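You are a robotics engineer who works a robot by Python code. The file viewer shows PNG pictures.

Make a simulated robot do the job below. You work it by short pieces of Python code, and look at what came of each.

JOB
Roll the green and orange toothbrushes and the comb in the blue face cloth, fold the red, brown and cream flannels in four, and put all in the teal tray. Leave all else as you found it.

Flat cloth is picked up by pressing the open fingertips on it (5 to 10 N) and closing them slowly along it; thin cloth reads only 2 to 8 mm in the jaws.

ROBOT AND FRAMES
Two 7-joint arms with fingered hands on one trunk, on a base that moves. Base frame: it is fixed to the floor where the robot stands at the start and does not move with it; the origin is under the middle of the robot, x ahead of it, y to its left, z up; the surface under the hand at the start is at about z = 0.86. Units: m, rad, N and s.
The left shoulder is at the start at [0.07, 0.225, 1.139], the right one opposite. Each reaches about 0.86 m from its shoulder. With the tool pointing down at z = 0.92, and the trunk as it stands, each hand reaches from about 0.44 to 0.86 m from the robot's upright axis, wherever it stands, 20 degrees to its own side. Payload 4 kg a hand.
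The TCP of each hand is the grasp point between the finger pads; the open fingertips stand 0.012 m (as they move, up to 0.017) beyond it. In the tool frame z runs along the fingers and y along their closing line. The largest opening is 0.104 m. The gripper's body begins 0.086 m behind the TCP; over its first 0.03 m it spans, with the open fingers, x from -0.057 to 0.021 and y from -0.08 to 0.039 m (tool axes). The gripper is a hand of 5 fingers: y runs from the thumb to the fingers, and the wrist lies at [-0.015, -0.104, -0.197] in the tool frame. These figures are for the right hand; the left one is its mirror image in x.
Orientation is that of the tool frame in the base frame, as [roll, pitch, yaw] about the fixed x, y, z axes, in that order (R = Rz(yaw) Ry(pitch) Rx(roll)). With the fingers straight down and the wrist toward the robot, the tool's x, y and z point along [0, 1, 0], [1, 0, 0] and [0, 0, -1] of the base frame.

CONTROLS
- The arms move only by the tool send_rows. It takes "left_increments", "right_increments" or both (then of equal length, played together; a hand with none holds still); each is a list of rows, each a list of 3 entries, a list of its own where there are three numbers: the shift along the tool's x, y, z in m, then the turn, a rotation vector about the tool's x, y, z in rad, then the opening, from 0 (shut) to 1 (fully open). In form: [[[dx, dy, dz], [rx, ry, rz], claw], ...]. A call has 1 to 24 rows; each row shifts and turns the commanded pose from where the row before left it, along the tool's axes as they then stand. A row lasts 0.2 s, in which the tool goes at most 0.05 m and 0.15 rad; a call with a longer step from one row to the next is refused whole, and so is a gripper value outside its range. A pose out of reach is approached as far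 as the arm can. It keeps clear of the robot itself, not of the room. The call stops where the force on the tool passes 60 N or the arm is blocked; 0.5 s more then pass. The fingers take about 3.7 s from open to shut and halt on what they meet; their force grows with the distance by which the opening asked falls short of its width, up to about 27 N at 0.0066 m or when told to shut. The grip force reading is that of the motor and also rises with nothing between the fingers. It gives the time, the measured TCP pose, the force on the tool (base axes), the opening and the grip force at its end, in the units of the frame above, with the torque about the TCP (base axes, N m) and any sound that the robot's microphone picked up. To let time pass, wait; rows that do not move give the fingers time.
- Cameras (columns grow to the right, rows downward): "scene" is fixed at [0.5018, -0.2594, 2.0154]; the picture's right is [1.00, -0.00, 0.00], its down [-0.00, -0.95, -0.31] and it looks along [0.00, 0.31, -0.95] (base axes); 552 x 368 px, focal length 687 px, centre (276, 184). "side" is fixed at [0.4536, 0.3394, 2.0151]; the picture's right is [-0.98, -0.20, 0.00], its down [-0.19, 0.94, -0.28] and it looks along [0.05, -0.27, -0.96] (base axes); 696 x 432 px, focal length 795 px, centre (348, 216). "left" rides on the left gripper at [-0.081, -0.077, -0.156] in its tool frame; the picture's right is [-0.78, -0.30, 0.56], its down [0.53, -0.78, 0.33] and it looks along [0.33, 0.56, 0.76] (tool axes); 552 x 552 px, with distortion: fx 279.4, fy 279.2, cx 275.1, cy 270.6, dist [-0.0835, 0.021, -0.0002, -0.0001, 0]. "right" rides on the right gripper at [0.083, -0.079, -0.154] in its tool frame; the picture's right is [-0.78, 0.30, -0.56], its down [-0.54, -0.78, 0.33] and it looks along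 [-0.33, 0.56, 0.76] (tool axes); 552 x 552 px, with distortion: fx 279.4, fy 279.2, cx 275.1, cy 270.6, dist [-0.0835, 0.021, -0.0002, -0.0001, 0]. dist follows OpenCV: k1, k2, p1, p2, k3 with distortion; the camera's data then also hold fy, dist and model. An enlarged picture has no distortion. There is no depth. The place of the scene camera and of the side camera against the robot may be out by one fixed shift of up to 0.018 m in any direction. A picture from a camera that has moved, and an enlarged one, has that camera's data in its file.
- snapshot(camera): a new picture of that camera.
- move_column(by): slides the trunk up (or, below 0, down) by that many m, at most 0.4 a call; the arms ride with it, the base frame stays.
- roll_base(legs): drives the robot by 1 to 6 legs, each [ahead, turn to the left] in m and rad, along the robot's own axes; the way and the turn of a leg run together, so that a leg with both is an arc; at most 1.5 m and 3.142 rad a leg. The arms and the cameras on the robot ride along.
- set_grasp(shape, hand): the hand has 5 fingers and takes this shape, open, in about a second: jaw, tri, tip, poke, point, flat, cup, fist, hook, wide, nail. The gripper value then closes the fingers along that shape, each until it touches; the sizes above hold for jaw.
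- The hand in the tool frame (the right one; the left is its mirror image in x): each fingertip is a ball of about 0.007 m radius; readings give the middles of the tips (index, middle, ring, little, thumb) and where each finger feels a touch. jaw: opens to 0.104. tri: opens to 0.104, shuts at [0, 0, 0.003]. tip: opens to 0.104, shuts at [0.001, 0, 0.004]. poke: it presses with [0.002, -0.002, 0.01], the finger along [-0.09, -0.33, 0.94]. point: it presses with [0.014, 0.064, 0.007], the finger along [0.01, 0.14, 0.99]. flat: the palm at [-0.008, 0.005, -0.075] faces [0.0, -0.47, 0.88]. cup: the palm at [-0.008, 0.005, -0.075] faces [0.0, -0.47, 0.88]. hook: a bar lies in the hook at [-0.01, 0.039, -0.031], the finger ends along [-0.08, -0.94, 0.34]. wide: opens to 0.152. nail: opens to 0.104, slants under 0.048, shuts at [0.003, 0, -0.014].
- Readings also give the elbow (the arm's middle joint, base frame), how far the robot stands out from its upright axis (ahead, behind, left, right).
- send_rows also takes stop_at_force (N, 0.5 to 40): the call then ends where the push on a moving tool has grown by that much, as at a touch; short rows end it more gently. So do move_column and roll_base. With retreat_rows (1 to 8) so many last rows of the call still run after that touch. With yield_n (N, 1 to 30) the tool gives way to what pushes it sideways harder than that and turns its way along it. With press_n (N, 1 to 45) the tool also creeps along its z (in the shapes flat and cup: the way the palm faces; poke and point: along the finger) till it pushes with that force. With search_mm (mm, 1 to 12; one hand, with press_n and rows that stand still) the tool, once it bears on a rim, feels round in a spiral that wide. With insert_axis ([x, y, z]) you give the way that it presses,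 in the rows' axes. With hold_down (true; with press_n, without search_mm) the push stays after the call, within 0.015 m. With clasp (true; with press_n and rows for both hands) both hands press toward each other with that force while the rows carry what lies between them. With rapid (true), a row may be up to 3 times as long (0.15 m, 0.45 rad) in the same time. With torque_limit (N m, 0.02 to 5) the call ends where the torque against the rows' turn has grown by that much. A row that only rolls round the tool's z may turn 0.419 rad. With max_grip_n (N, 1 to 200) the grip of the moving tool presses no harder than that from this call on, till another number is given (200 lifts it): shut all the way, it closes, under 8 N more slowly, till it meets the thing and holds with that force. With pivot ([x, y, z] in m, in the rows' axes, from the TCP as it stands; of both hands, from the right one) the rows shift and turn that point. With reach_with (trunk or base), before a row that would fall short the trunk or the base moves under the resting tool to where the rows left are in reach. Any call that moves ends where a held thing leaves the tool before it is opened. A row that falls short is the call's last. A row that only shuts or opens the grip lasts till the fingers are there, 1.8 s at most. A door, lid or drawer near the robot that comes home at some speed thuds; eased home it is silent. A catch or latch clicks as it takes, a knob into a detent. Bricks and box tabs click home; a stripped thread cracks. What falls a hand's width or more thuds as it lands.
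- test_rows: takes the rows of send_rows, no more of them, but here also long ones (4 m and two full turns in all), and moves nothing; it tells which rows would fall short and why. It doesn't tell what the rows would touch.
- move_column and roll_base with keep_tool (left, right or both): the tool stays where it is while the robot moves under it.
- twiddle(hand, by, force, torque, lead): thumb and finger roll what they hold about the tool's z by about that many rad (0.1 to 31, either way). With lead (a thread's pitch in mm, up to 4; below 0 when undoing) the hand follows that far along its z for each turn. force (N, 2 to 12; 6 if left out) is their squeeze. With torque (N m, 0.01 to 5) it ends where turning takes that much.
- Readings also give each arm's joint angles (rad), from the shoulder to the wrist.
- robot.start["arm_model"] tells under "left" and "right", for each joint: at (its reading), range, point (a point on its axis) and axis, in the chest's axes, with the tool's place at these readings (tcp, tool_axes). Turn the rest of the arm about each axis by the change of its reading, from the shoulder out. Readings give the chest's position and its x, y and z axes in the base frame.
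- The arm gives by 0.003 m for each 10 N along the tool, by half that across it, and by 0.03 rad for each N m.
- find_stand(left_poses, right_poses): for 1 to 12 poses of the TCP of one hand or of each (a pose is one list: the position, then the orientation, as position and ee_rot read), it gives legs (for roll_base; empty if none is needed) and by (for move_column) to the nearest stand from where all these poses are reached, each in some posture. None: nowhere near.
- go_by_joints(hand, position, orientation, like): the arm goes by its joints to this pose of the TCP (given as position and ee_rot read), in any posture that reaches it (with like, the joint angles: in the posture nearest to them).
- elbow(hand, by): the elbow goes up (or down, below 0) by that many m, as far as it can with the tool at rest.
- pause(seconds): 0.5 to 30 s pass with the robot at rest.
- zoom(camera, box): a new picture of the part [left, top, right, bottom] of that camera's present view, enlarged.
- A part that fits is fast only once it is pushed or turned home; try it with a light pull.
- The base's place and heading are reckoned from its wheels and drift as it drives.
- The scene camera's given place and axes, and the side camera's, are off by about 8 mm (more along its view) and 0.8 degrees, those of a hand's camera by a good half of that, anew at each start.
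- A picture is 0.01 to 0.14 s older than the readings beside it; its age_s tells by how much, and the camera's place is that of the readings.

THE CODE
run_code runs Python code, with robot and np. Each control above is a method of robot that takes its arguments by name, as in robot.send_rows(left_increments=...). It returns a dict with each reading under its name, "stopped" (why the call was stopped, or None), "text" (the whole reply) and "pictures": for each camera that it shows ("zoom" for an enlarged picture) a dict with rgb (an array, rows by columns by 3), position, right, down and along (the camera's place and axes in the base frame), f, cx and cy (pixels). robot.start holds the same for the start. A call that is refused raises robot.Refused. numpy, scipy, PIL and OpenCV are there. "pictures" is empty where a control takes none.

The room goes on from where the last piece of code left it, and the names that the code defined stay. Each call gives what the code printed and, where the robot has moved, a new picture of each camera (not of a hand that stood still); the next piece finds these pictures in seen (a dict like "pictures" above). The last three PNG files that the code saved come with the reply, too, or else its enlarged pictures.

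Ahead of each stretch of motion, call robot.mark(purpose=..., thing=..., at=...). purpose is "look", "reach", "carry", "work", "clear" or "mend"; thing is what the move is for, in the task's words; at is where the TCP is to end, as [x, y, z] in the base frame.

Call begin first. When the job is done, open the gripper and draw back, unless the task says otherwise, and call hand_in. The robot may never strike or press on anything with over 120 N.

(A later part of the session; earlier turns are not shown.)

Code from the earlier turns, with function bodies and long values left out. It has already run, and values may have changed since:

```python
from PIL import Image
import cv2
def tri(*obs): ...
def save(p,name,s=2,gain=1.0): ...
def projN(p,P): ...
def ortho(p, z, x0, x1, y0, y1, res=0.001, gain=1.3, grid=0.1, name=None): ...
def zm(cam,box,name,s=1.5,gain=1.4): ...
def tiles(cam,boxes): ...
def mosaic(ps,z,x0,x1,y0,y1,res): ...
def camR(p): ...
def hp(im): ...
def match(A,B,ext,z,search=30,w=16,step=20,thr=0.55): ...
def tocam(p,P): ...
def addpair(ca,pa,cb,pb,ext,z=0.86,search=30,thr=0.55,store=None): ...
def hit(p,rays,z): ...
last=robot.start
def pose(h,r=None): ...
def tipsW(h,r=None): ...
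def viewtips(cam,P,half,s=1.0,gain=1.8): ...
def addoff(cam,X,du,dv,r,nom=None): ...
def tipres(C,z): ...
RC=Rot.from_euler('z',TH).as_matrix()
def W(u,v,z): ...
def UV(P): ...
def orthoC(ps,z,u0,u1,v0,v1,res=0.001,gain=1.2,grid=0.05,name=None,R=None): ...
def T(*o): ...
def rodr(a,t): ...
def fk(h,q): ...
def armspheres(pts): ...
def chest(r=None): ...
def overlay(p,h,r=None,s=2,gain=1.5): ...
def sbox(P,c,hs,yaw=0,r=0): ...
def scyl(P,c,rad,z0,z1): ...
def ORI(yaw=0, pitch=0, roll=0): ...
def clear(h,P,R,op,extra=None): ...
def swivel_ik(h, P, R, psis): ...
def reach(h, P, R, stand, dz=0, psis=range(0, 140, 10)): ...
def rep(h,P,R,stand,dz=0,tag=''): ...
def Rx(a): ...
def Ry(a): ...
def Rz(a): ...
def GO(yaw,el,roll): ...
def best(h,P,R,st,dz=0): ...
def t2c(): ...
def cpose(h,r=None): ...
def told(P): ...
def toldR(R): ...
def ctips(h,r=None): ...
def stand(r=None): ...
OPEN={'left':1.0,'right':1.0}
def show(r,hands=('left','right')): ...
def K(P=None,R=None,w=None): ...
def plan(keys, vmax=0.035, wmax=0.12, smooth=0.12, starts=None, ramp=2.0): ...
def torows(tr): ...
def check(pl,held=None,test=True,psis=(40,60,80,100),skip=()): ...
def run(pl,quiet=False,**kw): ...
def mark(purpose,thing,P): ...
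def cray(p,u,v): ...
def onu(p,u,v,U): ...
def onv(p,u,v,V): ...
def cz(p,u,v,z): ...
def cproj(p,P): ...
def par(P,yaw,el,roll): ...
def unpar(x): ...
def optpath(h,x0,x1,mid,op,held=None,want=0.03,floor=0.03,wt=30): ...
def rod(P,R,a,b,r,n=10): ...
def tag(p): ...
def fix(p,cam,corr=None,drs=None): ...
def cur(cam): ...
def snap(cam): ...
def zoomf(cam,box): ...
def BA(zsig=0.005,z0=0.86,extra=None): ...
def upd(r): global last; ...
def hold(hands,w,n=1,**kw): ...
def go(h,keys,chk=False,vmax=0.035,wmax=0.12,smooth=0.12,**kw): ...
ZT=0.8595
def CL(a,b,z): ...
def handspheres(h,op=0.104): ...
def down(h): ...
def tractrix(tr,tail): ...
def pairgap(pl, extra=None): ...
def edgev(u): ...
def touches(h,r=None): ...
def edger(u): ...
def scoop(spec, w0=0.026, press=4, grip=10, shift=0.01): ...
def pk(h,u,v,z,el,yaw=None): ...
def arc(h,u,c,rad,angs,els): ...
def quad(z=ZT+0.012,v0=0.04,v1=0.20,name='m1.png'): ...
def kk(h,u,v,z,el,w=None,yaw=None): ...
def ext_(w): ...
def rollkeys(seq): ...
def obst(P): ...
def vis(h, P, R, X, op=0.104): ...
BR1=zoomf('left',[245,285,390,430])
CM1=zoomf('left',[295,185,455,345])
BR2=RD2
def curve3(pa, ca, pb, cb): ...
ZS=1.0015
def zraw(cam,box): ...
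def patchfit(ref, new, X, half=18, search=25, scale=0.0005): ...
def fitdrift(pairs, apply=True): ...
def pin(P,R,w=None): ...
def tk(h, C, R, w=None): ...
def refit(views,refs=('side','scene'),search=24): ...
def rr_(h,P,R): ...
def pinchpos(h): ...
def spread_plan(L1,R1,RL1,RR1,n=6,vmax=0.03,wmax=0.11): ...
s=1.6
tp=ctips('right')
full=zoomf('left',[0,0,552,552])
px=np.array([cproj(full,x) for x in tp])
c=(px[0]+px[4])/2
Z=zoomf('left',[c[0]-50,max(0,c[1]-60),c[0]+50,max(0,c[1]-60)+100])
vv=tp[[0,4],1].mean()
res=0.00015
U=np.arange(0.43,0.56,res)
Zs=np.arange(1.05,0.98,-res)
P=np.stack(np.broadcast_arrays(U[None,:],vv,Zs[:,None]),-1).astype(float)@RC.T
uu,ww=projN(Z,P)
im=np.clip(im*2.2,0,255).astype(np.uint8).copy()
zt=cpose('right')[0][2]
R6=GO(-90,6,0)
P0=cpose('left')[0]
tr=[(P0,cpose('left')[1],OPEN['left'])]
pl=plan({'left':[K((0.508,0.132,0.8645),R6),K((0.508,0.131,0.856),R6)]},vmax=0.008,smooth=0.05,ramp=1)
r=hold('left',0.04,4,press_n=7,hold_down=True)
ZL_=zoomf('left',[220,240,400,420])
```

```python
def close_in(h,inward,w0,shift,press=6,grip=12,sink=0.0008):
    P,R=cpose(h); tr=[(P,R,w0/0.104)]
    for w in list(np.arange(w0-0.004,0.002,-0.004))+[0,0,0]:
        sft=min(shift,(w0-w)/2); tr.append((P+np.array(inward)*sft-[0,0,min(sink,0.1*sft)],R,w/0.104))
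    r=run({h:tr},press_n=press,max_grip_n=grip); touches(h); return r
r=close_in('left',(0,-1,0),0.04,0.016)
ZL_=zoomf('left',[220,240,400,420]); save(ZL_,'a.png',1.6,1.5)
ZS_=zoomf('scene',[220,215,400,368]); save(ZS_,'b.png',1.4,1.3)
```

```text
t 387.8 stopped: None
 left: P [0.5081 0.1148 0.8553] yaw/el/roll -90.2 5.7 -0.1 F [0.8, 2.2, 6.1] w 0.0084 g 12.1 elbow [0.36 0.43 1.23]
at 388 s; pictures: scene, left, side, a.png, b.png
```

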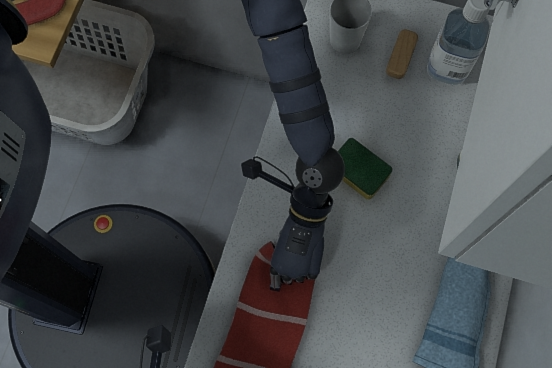

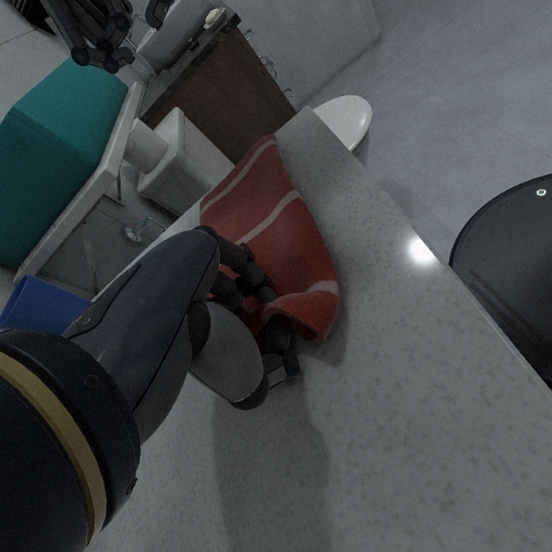

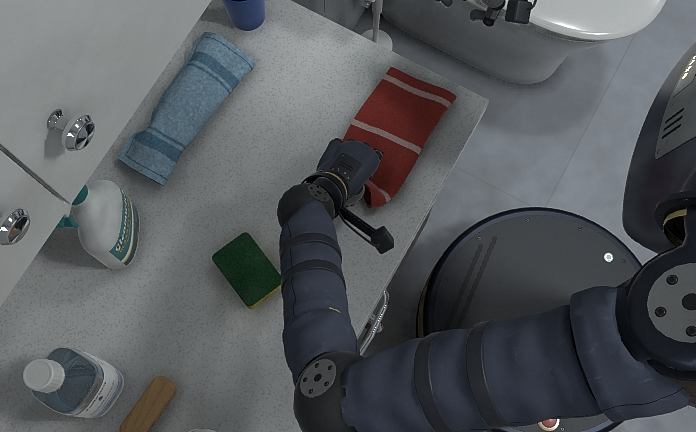

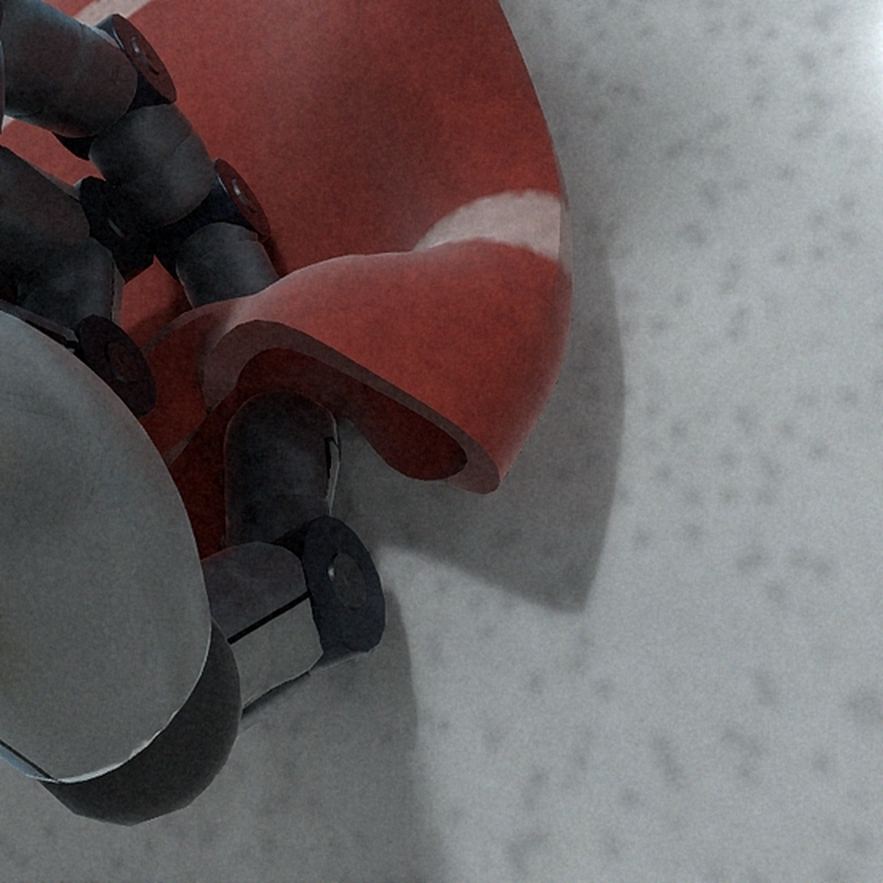

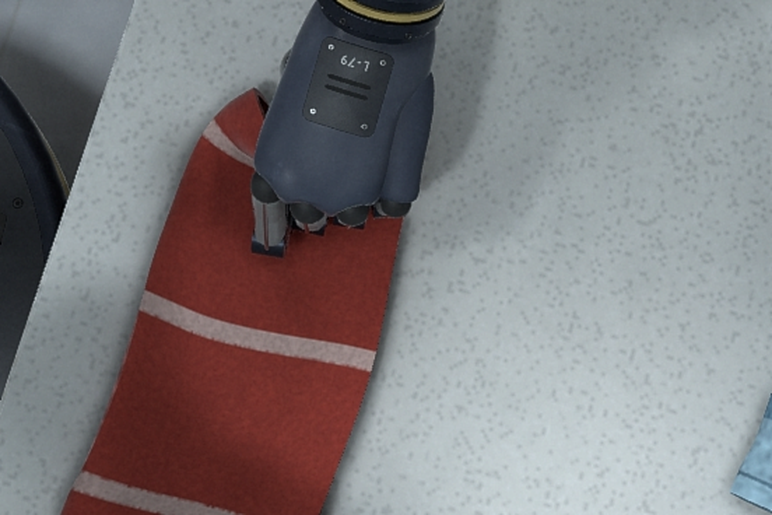

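```python
kl=[pin((0.508,0.106,0.895),GO(-90,6,0)),pin((0.508,0.075,0.925),GO(-90,2,0)),pin((0.507,0.035,0.936),GO(-90,-5,0)),pin((0.506,0.0,0.928),GO(-90,-12,0))]
Pr,Rr0=cpose('right')
kr=[K(Pr+(np.array([0.47,-0.225,1.03])-Pr)*f,GO(0,0,5+20*f)) for f in (0.25,0.5,0.78,1)]
pl=plan({'left':kl,'right':kr},vmax=0.016,wmax=0.08,smooth=0.1)
check(pl); pairgap(pl)
e={'left':[(*pin((0.505,-0.065,0.895),GO(-90,-20,0))[:2],0.3)],'right':[pl['right'][-1]]}; pairgap(e); check(e,test=False)
```

```text
left 12 rows; hand {} low 0.0015 arm {} joint margin 0.66
right 12 rows; hand {} low 0.1375 arm {} joint margin 0.17
  test: every row is in reach
left fingertips at the last pose, as now bent (base frame): [[0.475, -0.161, 0.929], [0.489, -0.164, 0.973], [0.504, -0.168, 0.979], [0.516, -0.171, 0.984], [0.483, -0.143, 0.933]]
right fingertips at the last pose, as now bent (base frame): [[0.4, -0.368, 1.043], [0.37, -0.383, 1.07], [0.361, -0.4, 1.069], [0.356, -0.412, 1.07], [0.359, -0.356, 1.044]]
hand gap 0.174 at row 12
hand gap 0.122 at row 0
left 0 rows; hand {} low 0.0215 arm {} joint margin 0.37
right 0 rows; hand {} low 0.1760 arm {} joint margin 0.21
at 388 s; pictures: scene, side
```

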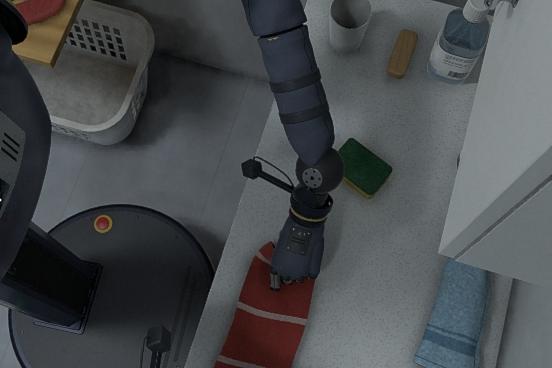

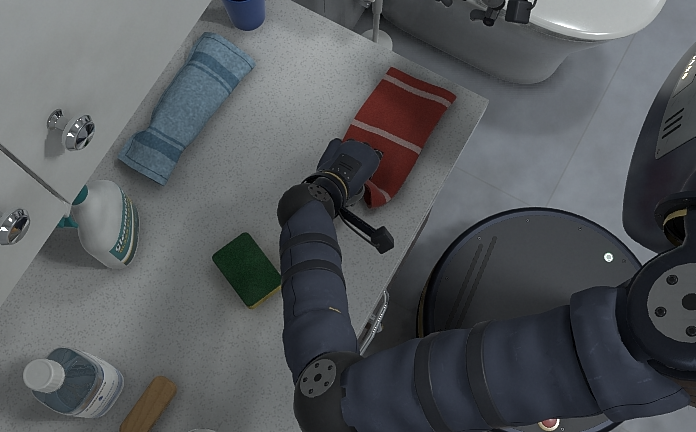

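```python
kr=[K(Pr+(np.array([0.475,-0.175,1.0])-Pr)*f,GO(0,0,5+25*f)) for f in (0.25,0.5,0.78,1)]
pl=plan({'left':kl,'right':kr},vmax=0.016,wmax=0.08,smooth=0.1)
check(pl,test=False); e={'left':[(*pin((0.505,-0.065,0.895),GO(-90,-20,0))[:2],0.3)],'right':[pl['right'][-1]]}; pairgap(e)
mark('work','red flannel',pl['left'][-1][0])
r=run(pl)
ZL_=zoomf('left',[170,190,450,470]); save(ZL_,'a.png',1.6,1.5)
ZR_=zoomf('right',[0,170,300,470]); save(ZR_,'b.png',1.6,1.5)
ZS_=zoomf('scene',[220,215,400,368]); ZD_=zoomf('side',[290,40,490,230]); save(ZD_,'c.png',1.4,1.2)
```

```text
left 12 rows; hand {} low 0.0015 arm {} joint margin 0.66
right 12 rows; hand {} low 0.1375 arm {} joint margin 0.20
hand gap 0.064 at row 0
t 390.7 stopped: None
 left: P [0.5052 0.0023 0.9144] yaw/el/roll -90.0 -12.0 0.1 F [0.3, 0.4, -0.8] w 0.0034 g 12.3 elbow [0.45 0.31 1.3 ]
 right: P [ 0.4756 -0.1747  0.9996] yaw/el/roll 0.1 0.0 30.0 F [0.1, 0.5, -1.3] w 0.0277 g 0.1 elbow [ 0.26 -0.51  1.35]
at 391 s; pictures: scene, right, left, side, a.png, b.png, c.png
```

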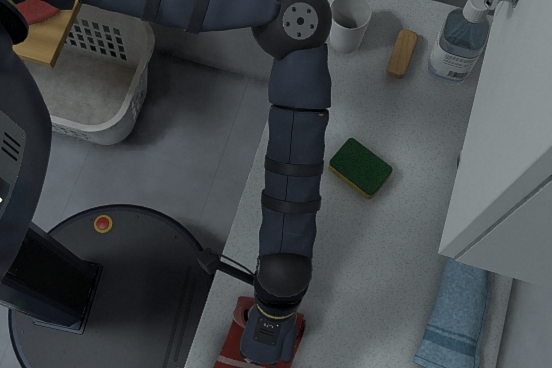

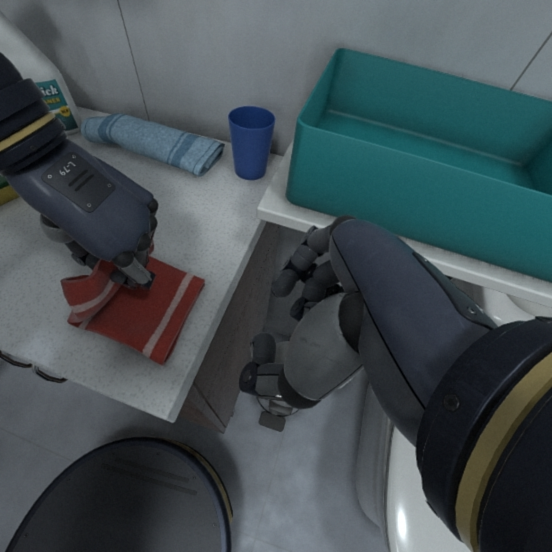

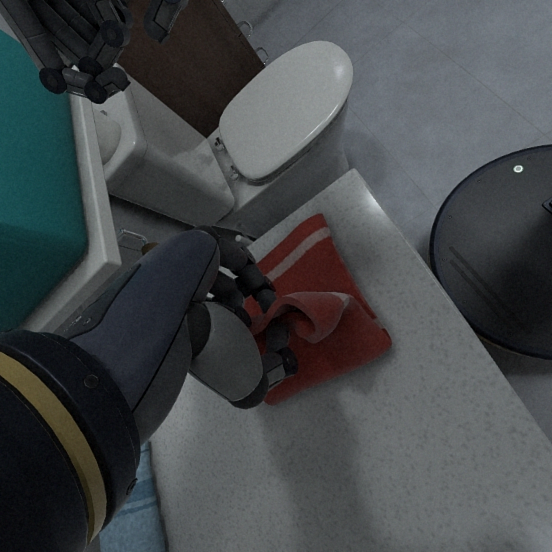

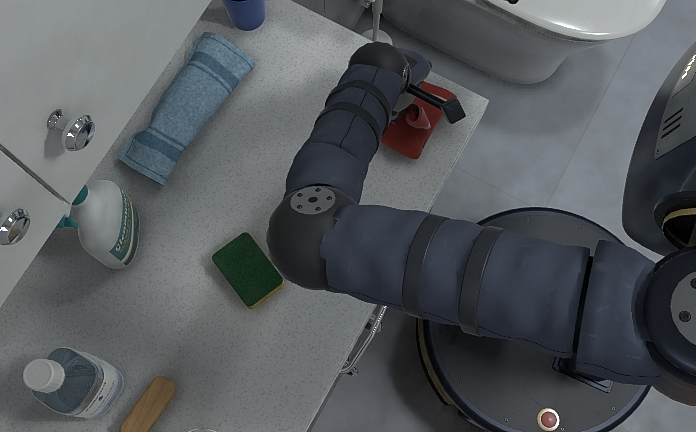

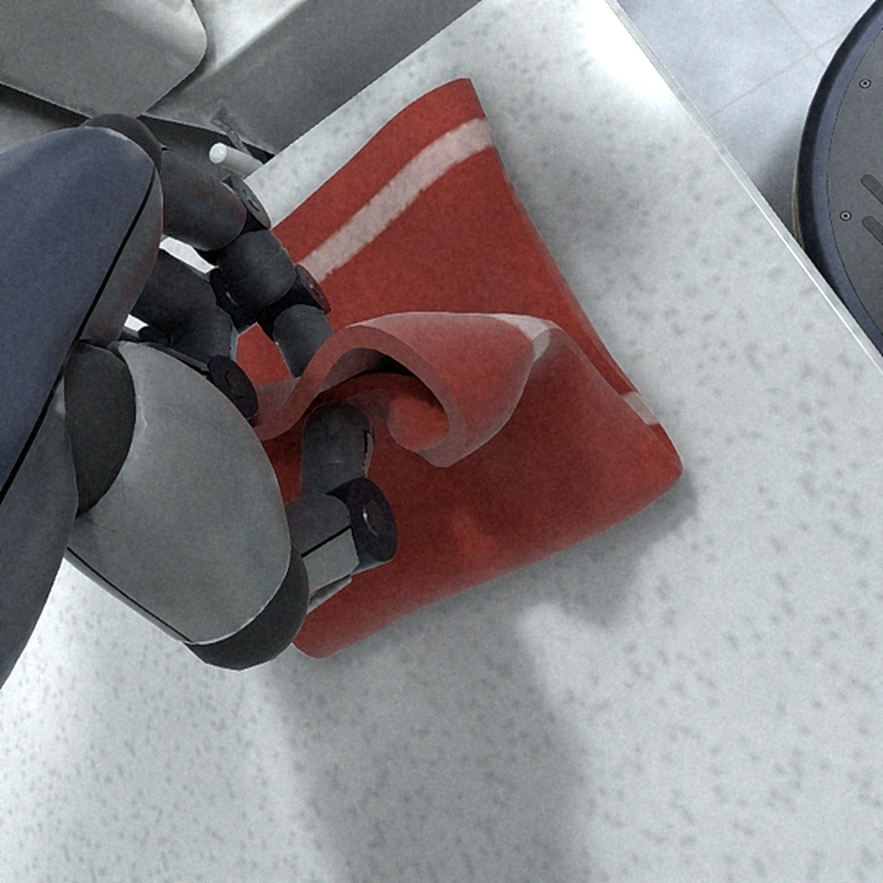

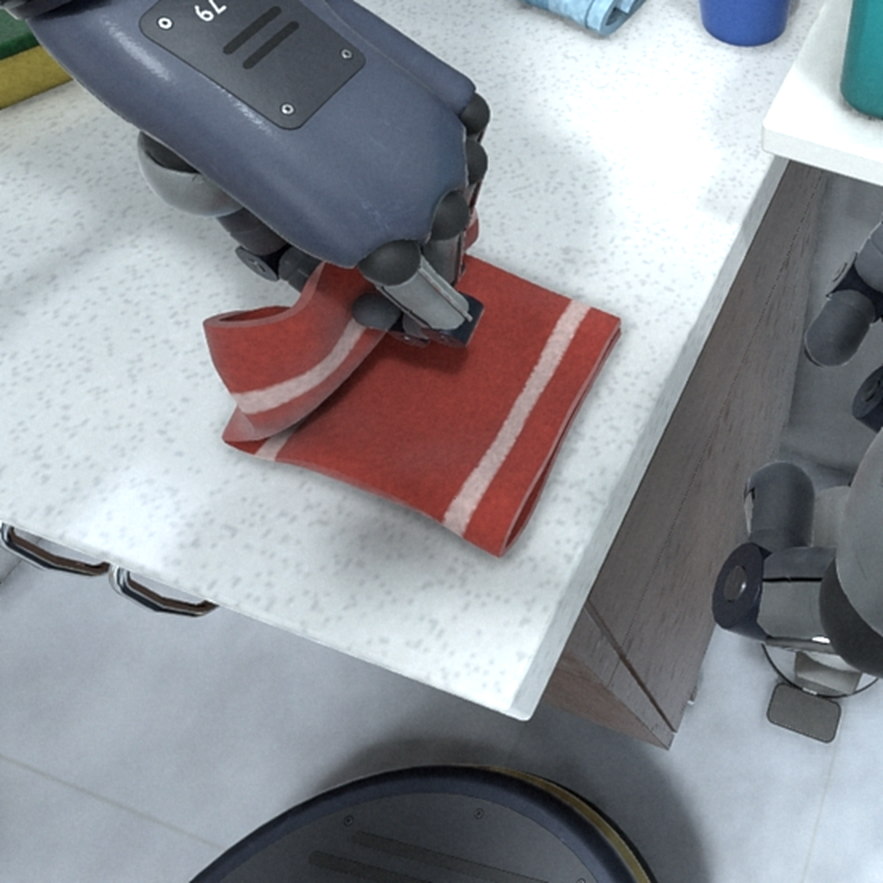

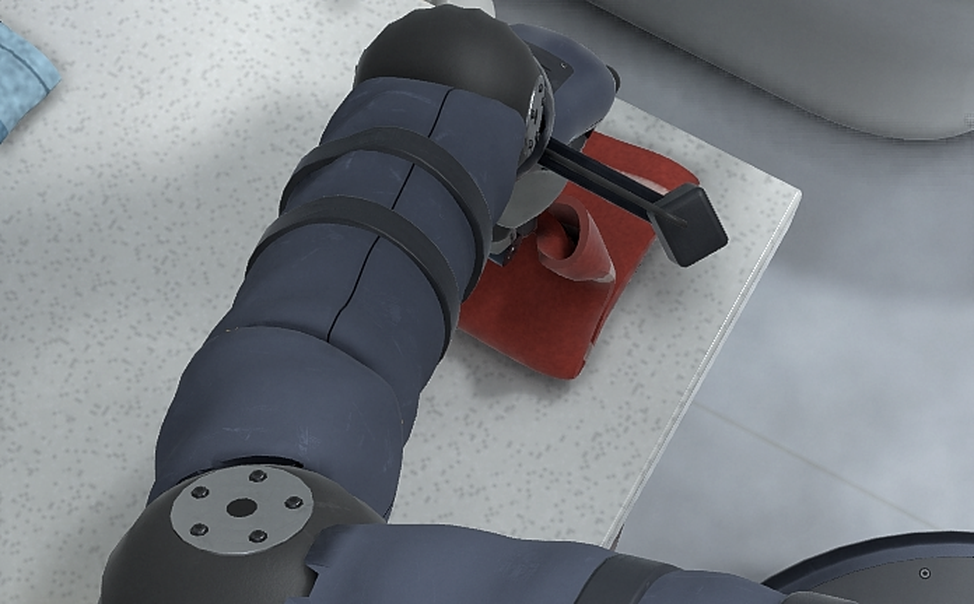

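```python
print('spine near',T((ZL_,680/s,470/s),(ZR_,223/s,438/s)), cz(ZD_,575/1.4,377/1.4,ZT+0.012))
print('spine far',cz(ZL_,318/s,657/s,ZT+0.01), 'mid',cz(ZL_,500/s,573/s,ZT+0.01))
print('right near',T((ZL_,468/s,80/s),(ZR_,505/s,545/s)),'right far',cz(ZR_,620/s,320/s,ZT+0.009))
print('stripe',cz(ZR_,268/s,452/s,ZT+0.012))
print(ctips('left')[[0,4]])
```

```text
spine near (array([0.452 , 0.0459, 0.8754]), [0.0006, 0.0006]) [0.4518 0.0423 0.8715]
spine far [0.5679 0.0493 0.8695] mid [0.5061 0.0496 0.8695]
right near (array([ 0.449 , -0.0764,  0.869 ]), [0.0025, 0.0025]) right far [ 0.5615 -0.073   0.8685]
stripe [0.454  0.0289 0.8715]
[[ 0.5009 -0.0084  0.9278]
 [ 0.5035  0.0104  0.9298]]
at 391 s; pictures: none, as the robot has not moved
```

```python
kl=[pin((0.506,-0.028,0.915),GO(-90,-18,0)),pin((0.506,-0.049,0.896),GO(-90,-24,0))]
pl=plan({'left':kl},vmax=0.012,wmax=0.07,smooth=0.1); check(pl,test=False); pairgap(pl)
mark('work','red flannel',pl['left'][-1][0])
r=run(pl)
ZL_=zoomf('left',[170,220,450,500]); save(ZL_,'a.png',1.6,1.5)
ZR_=zoomf('right',[20,220,240,440]); save(ZR_,'b.png',1.6,1.5)
ZD_=zoomf('side',[340,50,490,190]); save(ZD_,'c.png',1.4,1.2)
```

```text
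left 7 rows; hand {} low 0.0271 arm {} joint margin 0.37
hand gap 0.075 at row 7
t 392.4 stopped: None
 left: P [ 0.5056 -0.0453  0.8857] yaw/el/roll -89.9 -23.8 -0.1 F [-2.8, 0.0, 0.6] w 0.003 g 12.0 elbow [0.44 0.23 1.26]
at 393 s; pictures: scene, left, side, a.png, b.png, c.png
```

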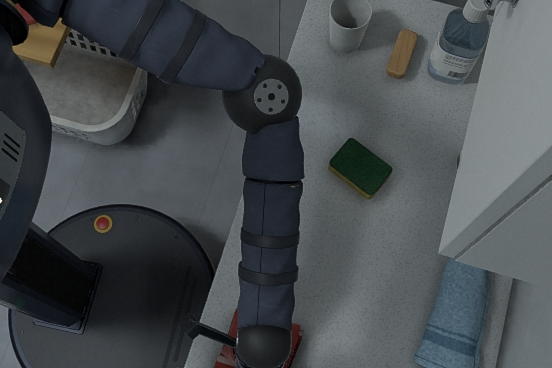

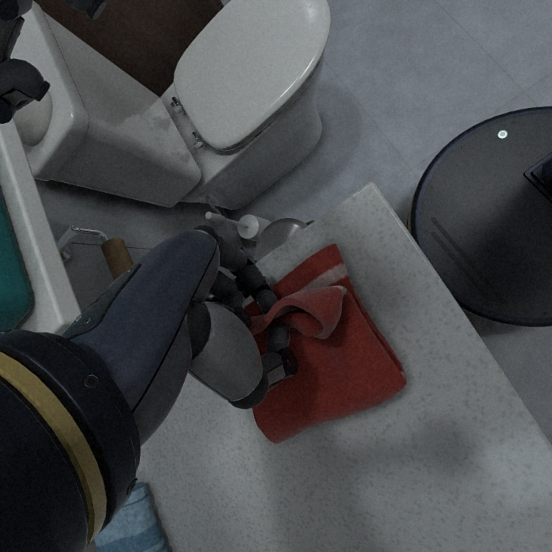

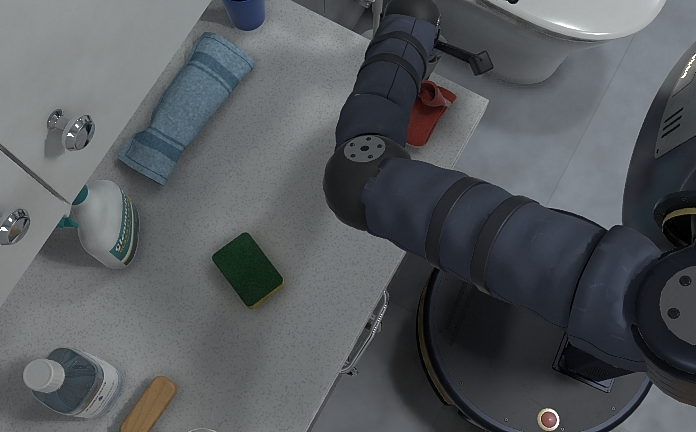

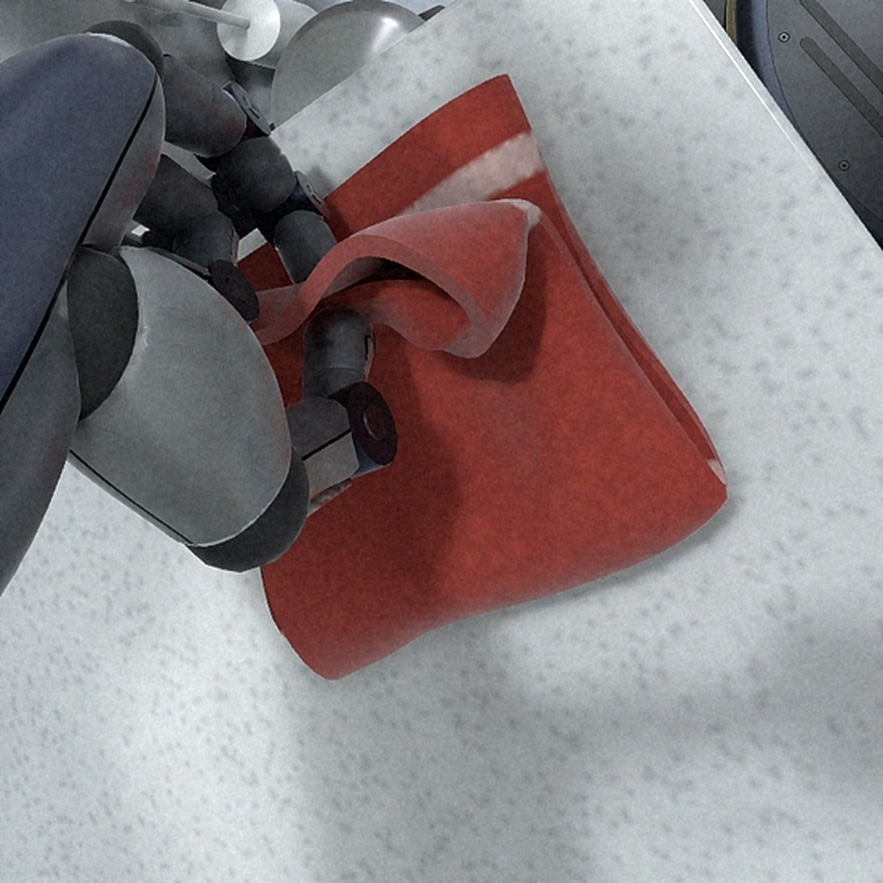

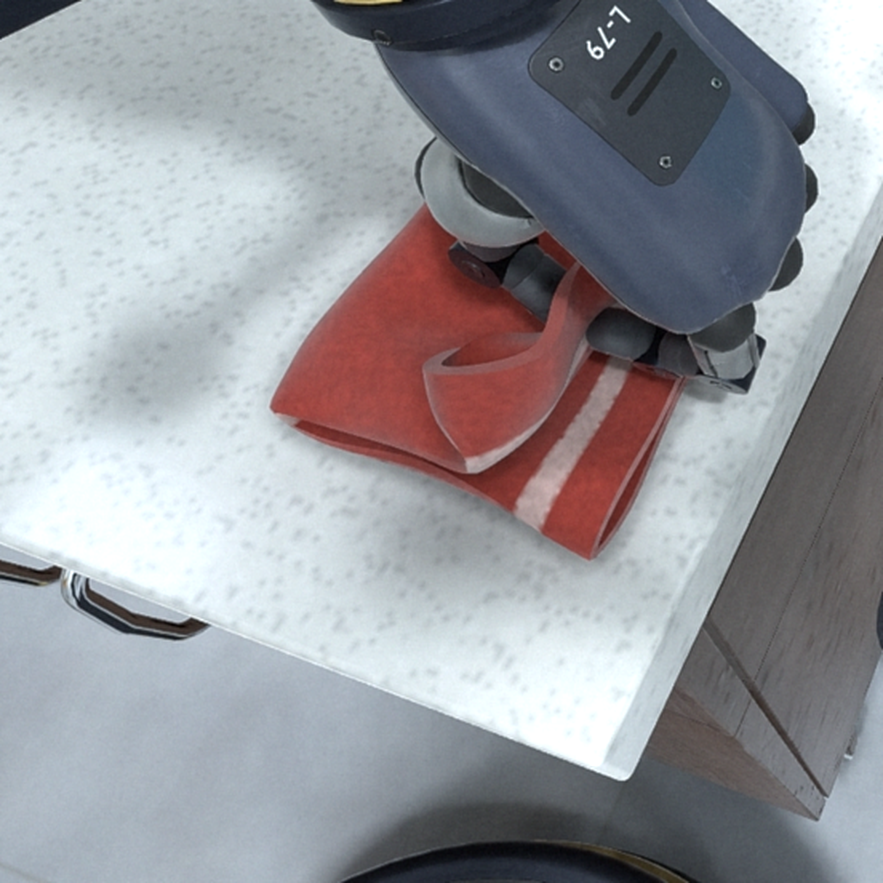

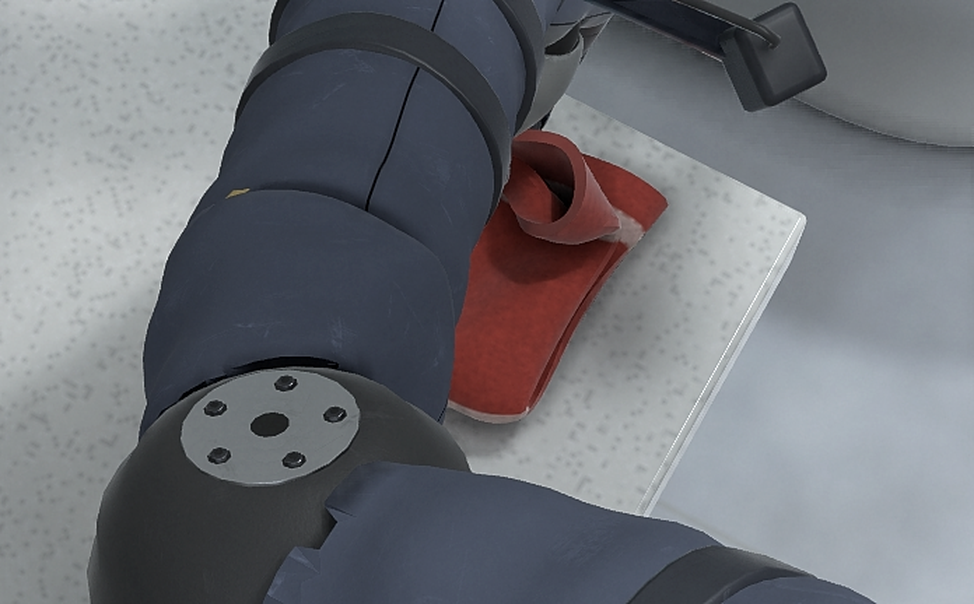

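```python
print('spine near',T((ZL_,727/s,493/s),(ZR_,272/s,408/s)))
print('kink',T((ZL_,531/s,208/s),(ZR_,472/s,468/s)))
print('corner',T((ZL_,478/s,355/s),(ZR_,425/s,365/s)))
print('right near',T((ZL_,508/s,76/s),(ZR_,596/s,555/s)))
print('spine far',cz(ZL_,335/s,678/s,ZT+0.012), 'mid',cz(ZL_,500/s,607/s,ZT+0.012))
```

```text
spine near (array([0.4539, 0.0262, 0.8793]), [0.0005, 0.0005])
kink (array([ 0.454 , -0.0446,  0.895 ]), [0.0001, 0.0001])
corner (array([ 0.4731, -0.0252,  0.912 ]), [0.0017, 0.0017])
right near (array([ 0.448 , -0.0763,  0.8644]), [0.0012, 0.0012])
spine far [0.5671 0.034  0.8715] mid [0.5155 0.0331 0.8715]
at 393 s; pictures: none, as the robot has not moved
```

```python
R24=GO(-90,-24,0); P0,Rc=cpose('left'); W=0.032
tr=[(P0,Rc,OPEN['left'])]
for i in range(1,7): tr.append((pin((0.506,-0.048-0.0024*i,0.896),R24)[0],R24,W/0.104))
pl2=plan({'left':[pin((0.506,-0.082,0.899),R24,W),pin((0.505,-0.088,0.935),GO(-90,-14,0),W),K((0.50,-0.03,0.99),GO(-85,0,0),W),K((0.49,0.12,1.05),GO(-55,0,0),W)]},vmax=0.035,wmax=0.12,smooth=0.08,starts={'left':tr[-1]},ramp=2)
pl={'left':tr+pl2['left'][1:]}
check(pl); pairgap(pl)
```

```text
left 18 rows; hand {} low 0.0196 arm {} joint margin 0.32
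  test: every row is in reach
left fingertips at the last pose, as now bent (base frame): [[0.503, -0.042, 1.066], [0.513, -0.031, 1.11], [0.528, -0.023, 1.116], [0.539, -0.019, 1.121], [0.5, -0.024, 1.065]]
hand gap 0.033 at row 9
at 393 s; pictures: scene, side
```

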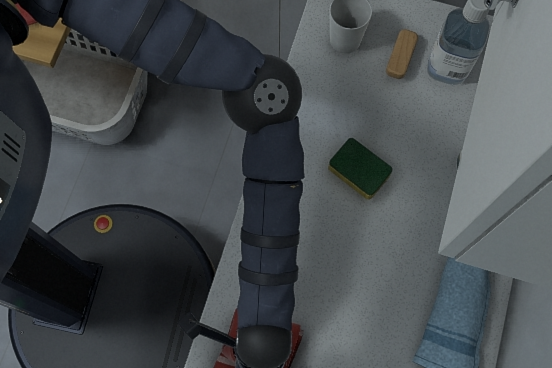

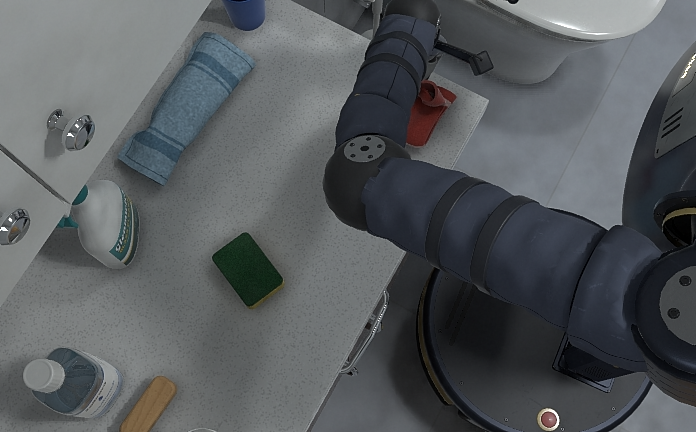

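```python
mark('clear','red flannel',pl['left'][-1][0])
r=run(pl)
ZR_=zoomf('right',[20,220,240,440]); save(ZR_,'a.png',1.6,1.5)
ZS_=zoomf('scene',[200,260,350,368]); ZD_=zoomf('side',[330,40,490,180]); save(ZD_,'c.png',1.4,1.2); save(ZS_,'b.png',1.4,1.3)
```

```text
t 396.5 stopped: None
 left: P [0.491  0.1199 1.0514] yaw/el/roll -55.2 -0.0 0.1 F [-1.2, 0.0, -2.0] w 0.0327 g 0.1 elbow [0.31 0.49 1.25]
at 397 s; pictures: scene, left, side, a.png, c.png, b.png
```

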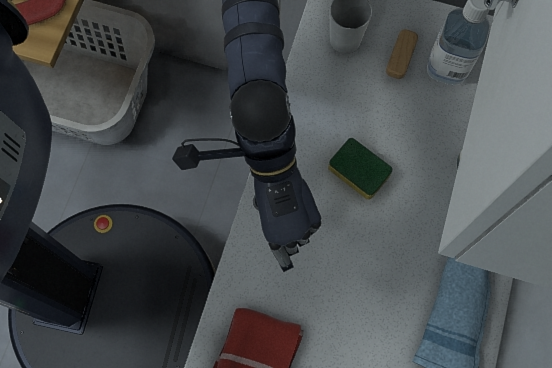

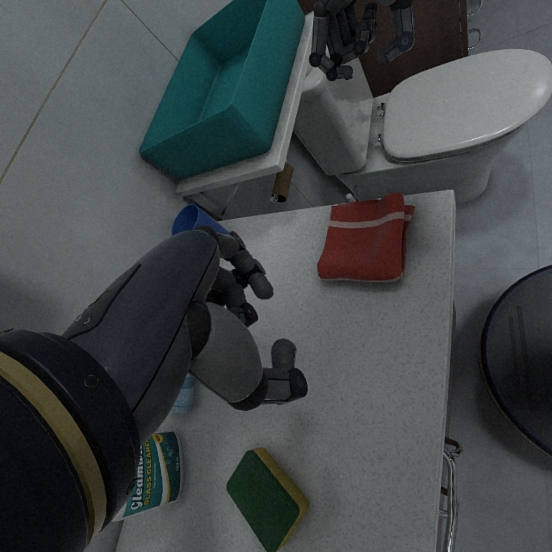

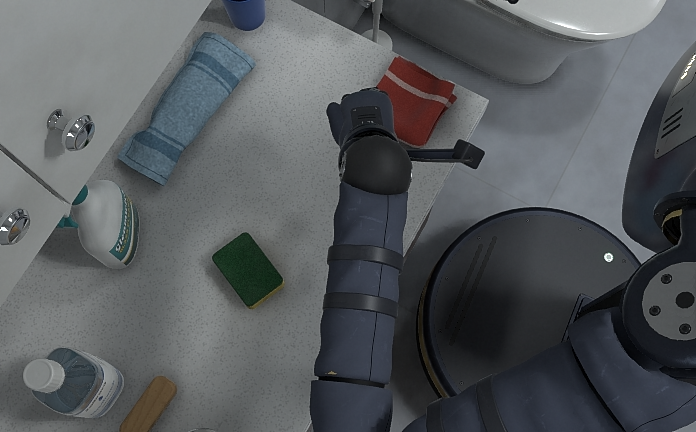

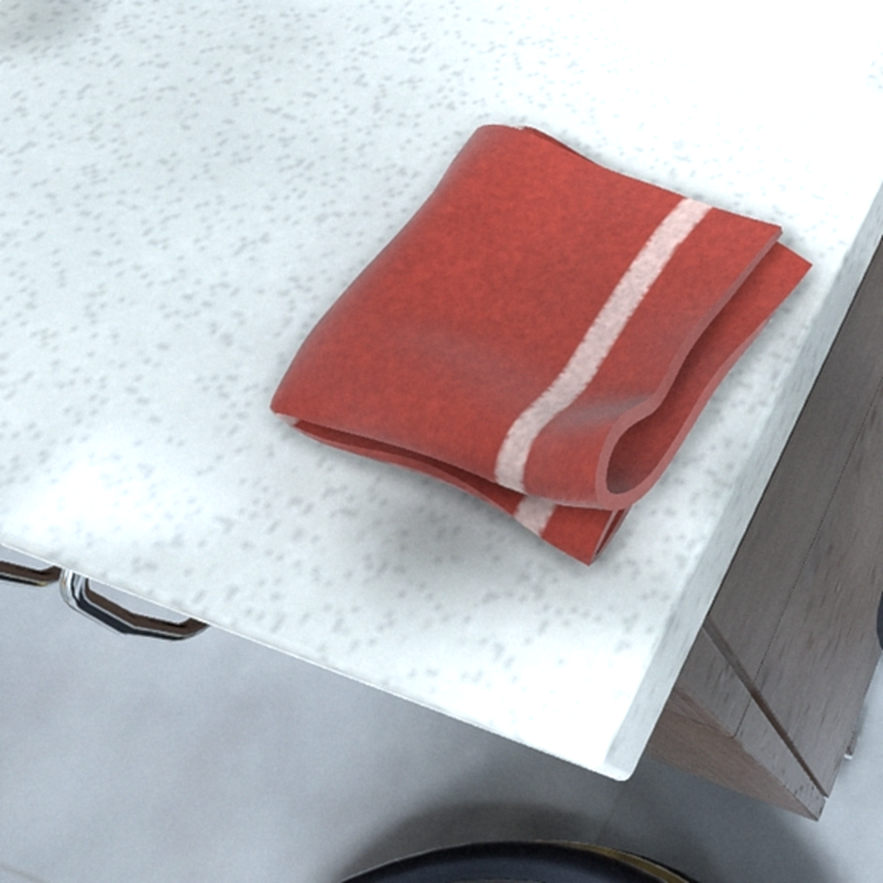

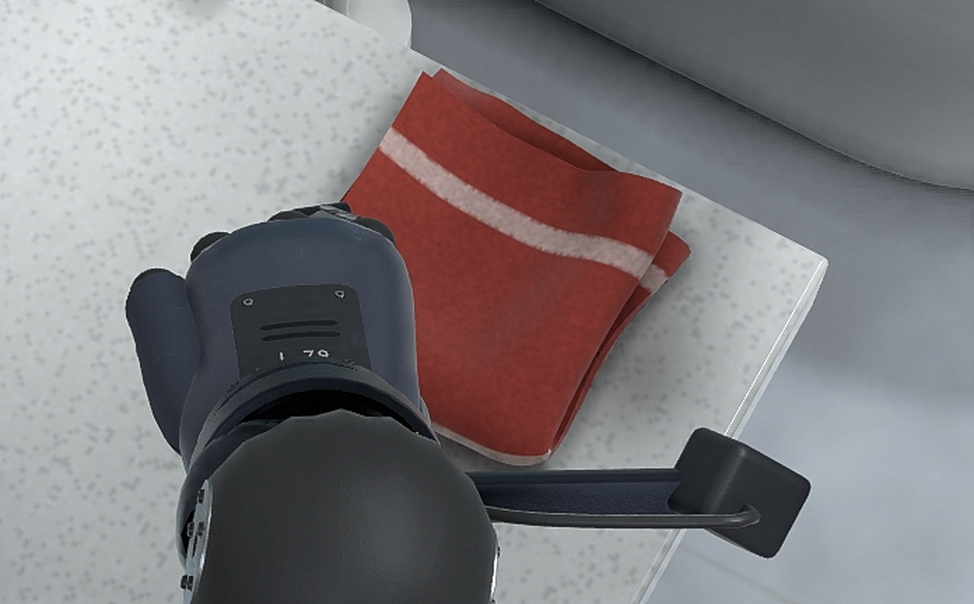

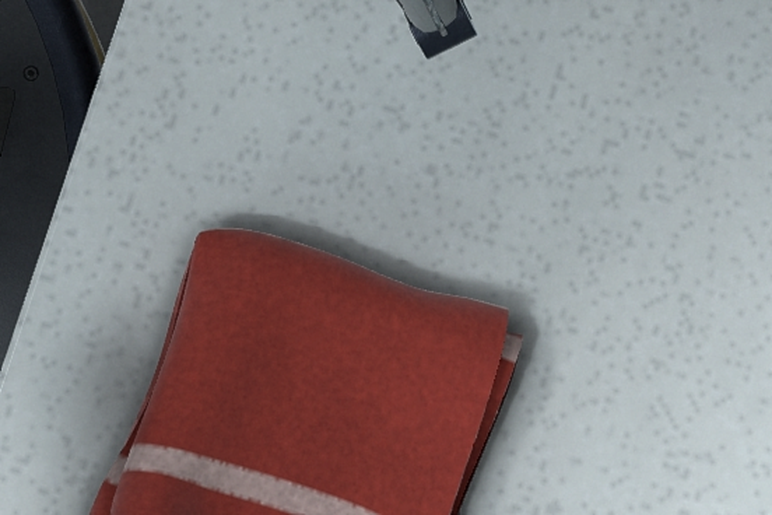

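```python
print('L4 far',T((ZR_,780/s,228/s),(ZD_,423/1.4,73/1.4)))
print('L3 far',T((ZR_,812/s,265/s),(ZD_,442/1.4,69/1.4)))
print('low near',T((ZR_,590/s,563/s),(ZD_,690/1.4,252/1.4)))
print('top near',T((ZR_,605/s,505/s),(ZD_,683/1.4,193/1.4)))
save(BR1,'a.png',1.5,1.3); save(BR2,'b.png',1.5,1.3)
print(BR1['position'],BR2['position'])
Image.fromarray(np.hstack([orthoC(p,ZS+0.006,0.0,0.46,0.60,0.86,0.0006,1.3,0.05) for p in (BR1,BR2,CM1)])).save('c.png')
```

```text
L4 far (array([ 0.5607, -0.0852,  0.8826]), [0.0004, 0.0004])
L3 far (array([ 0.5582, -0.0968,  0.8688]), [0.0005, 0.0005])
low near (array([ 0.4459, -0.0772,  0.8671]), [0.0003, 0.0003])
top near (array([ 0.456 , -0.0831,  0.895 ]), [0.0005, 0.0005])
[0.4214 0.3874 1.376 ] [0.3312 0.4438 1.3283]
at 397 s; pictures: a.png, b.png, c.png
```

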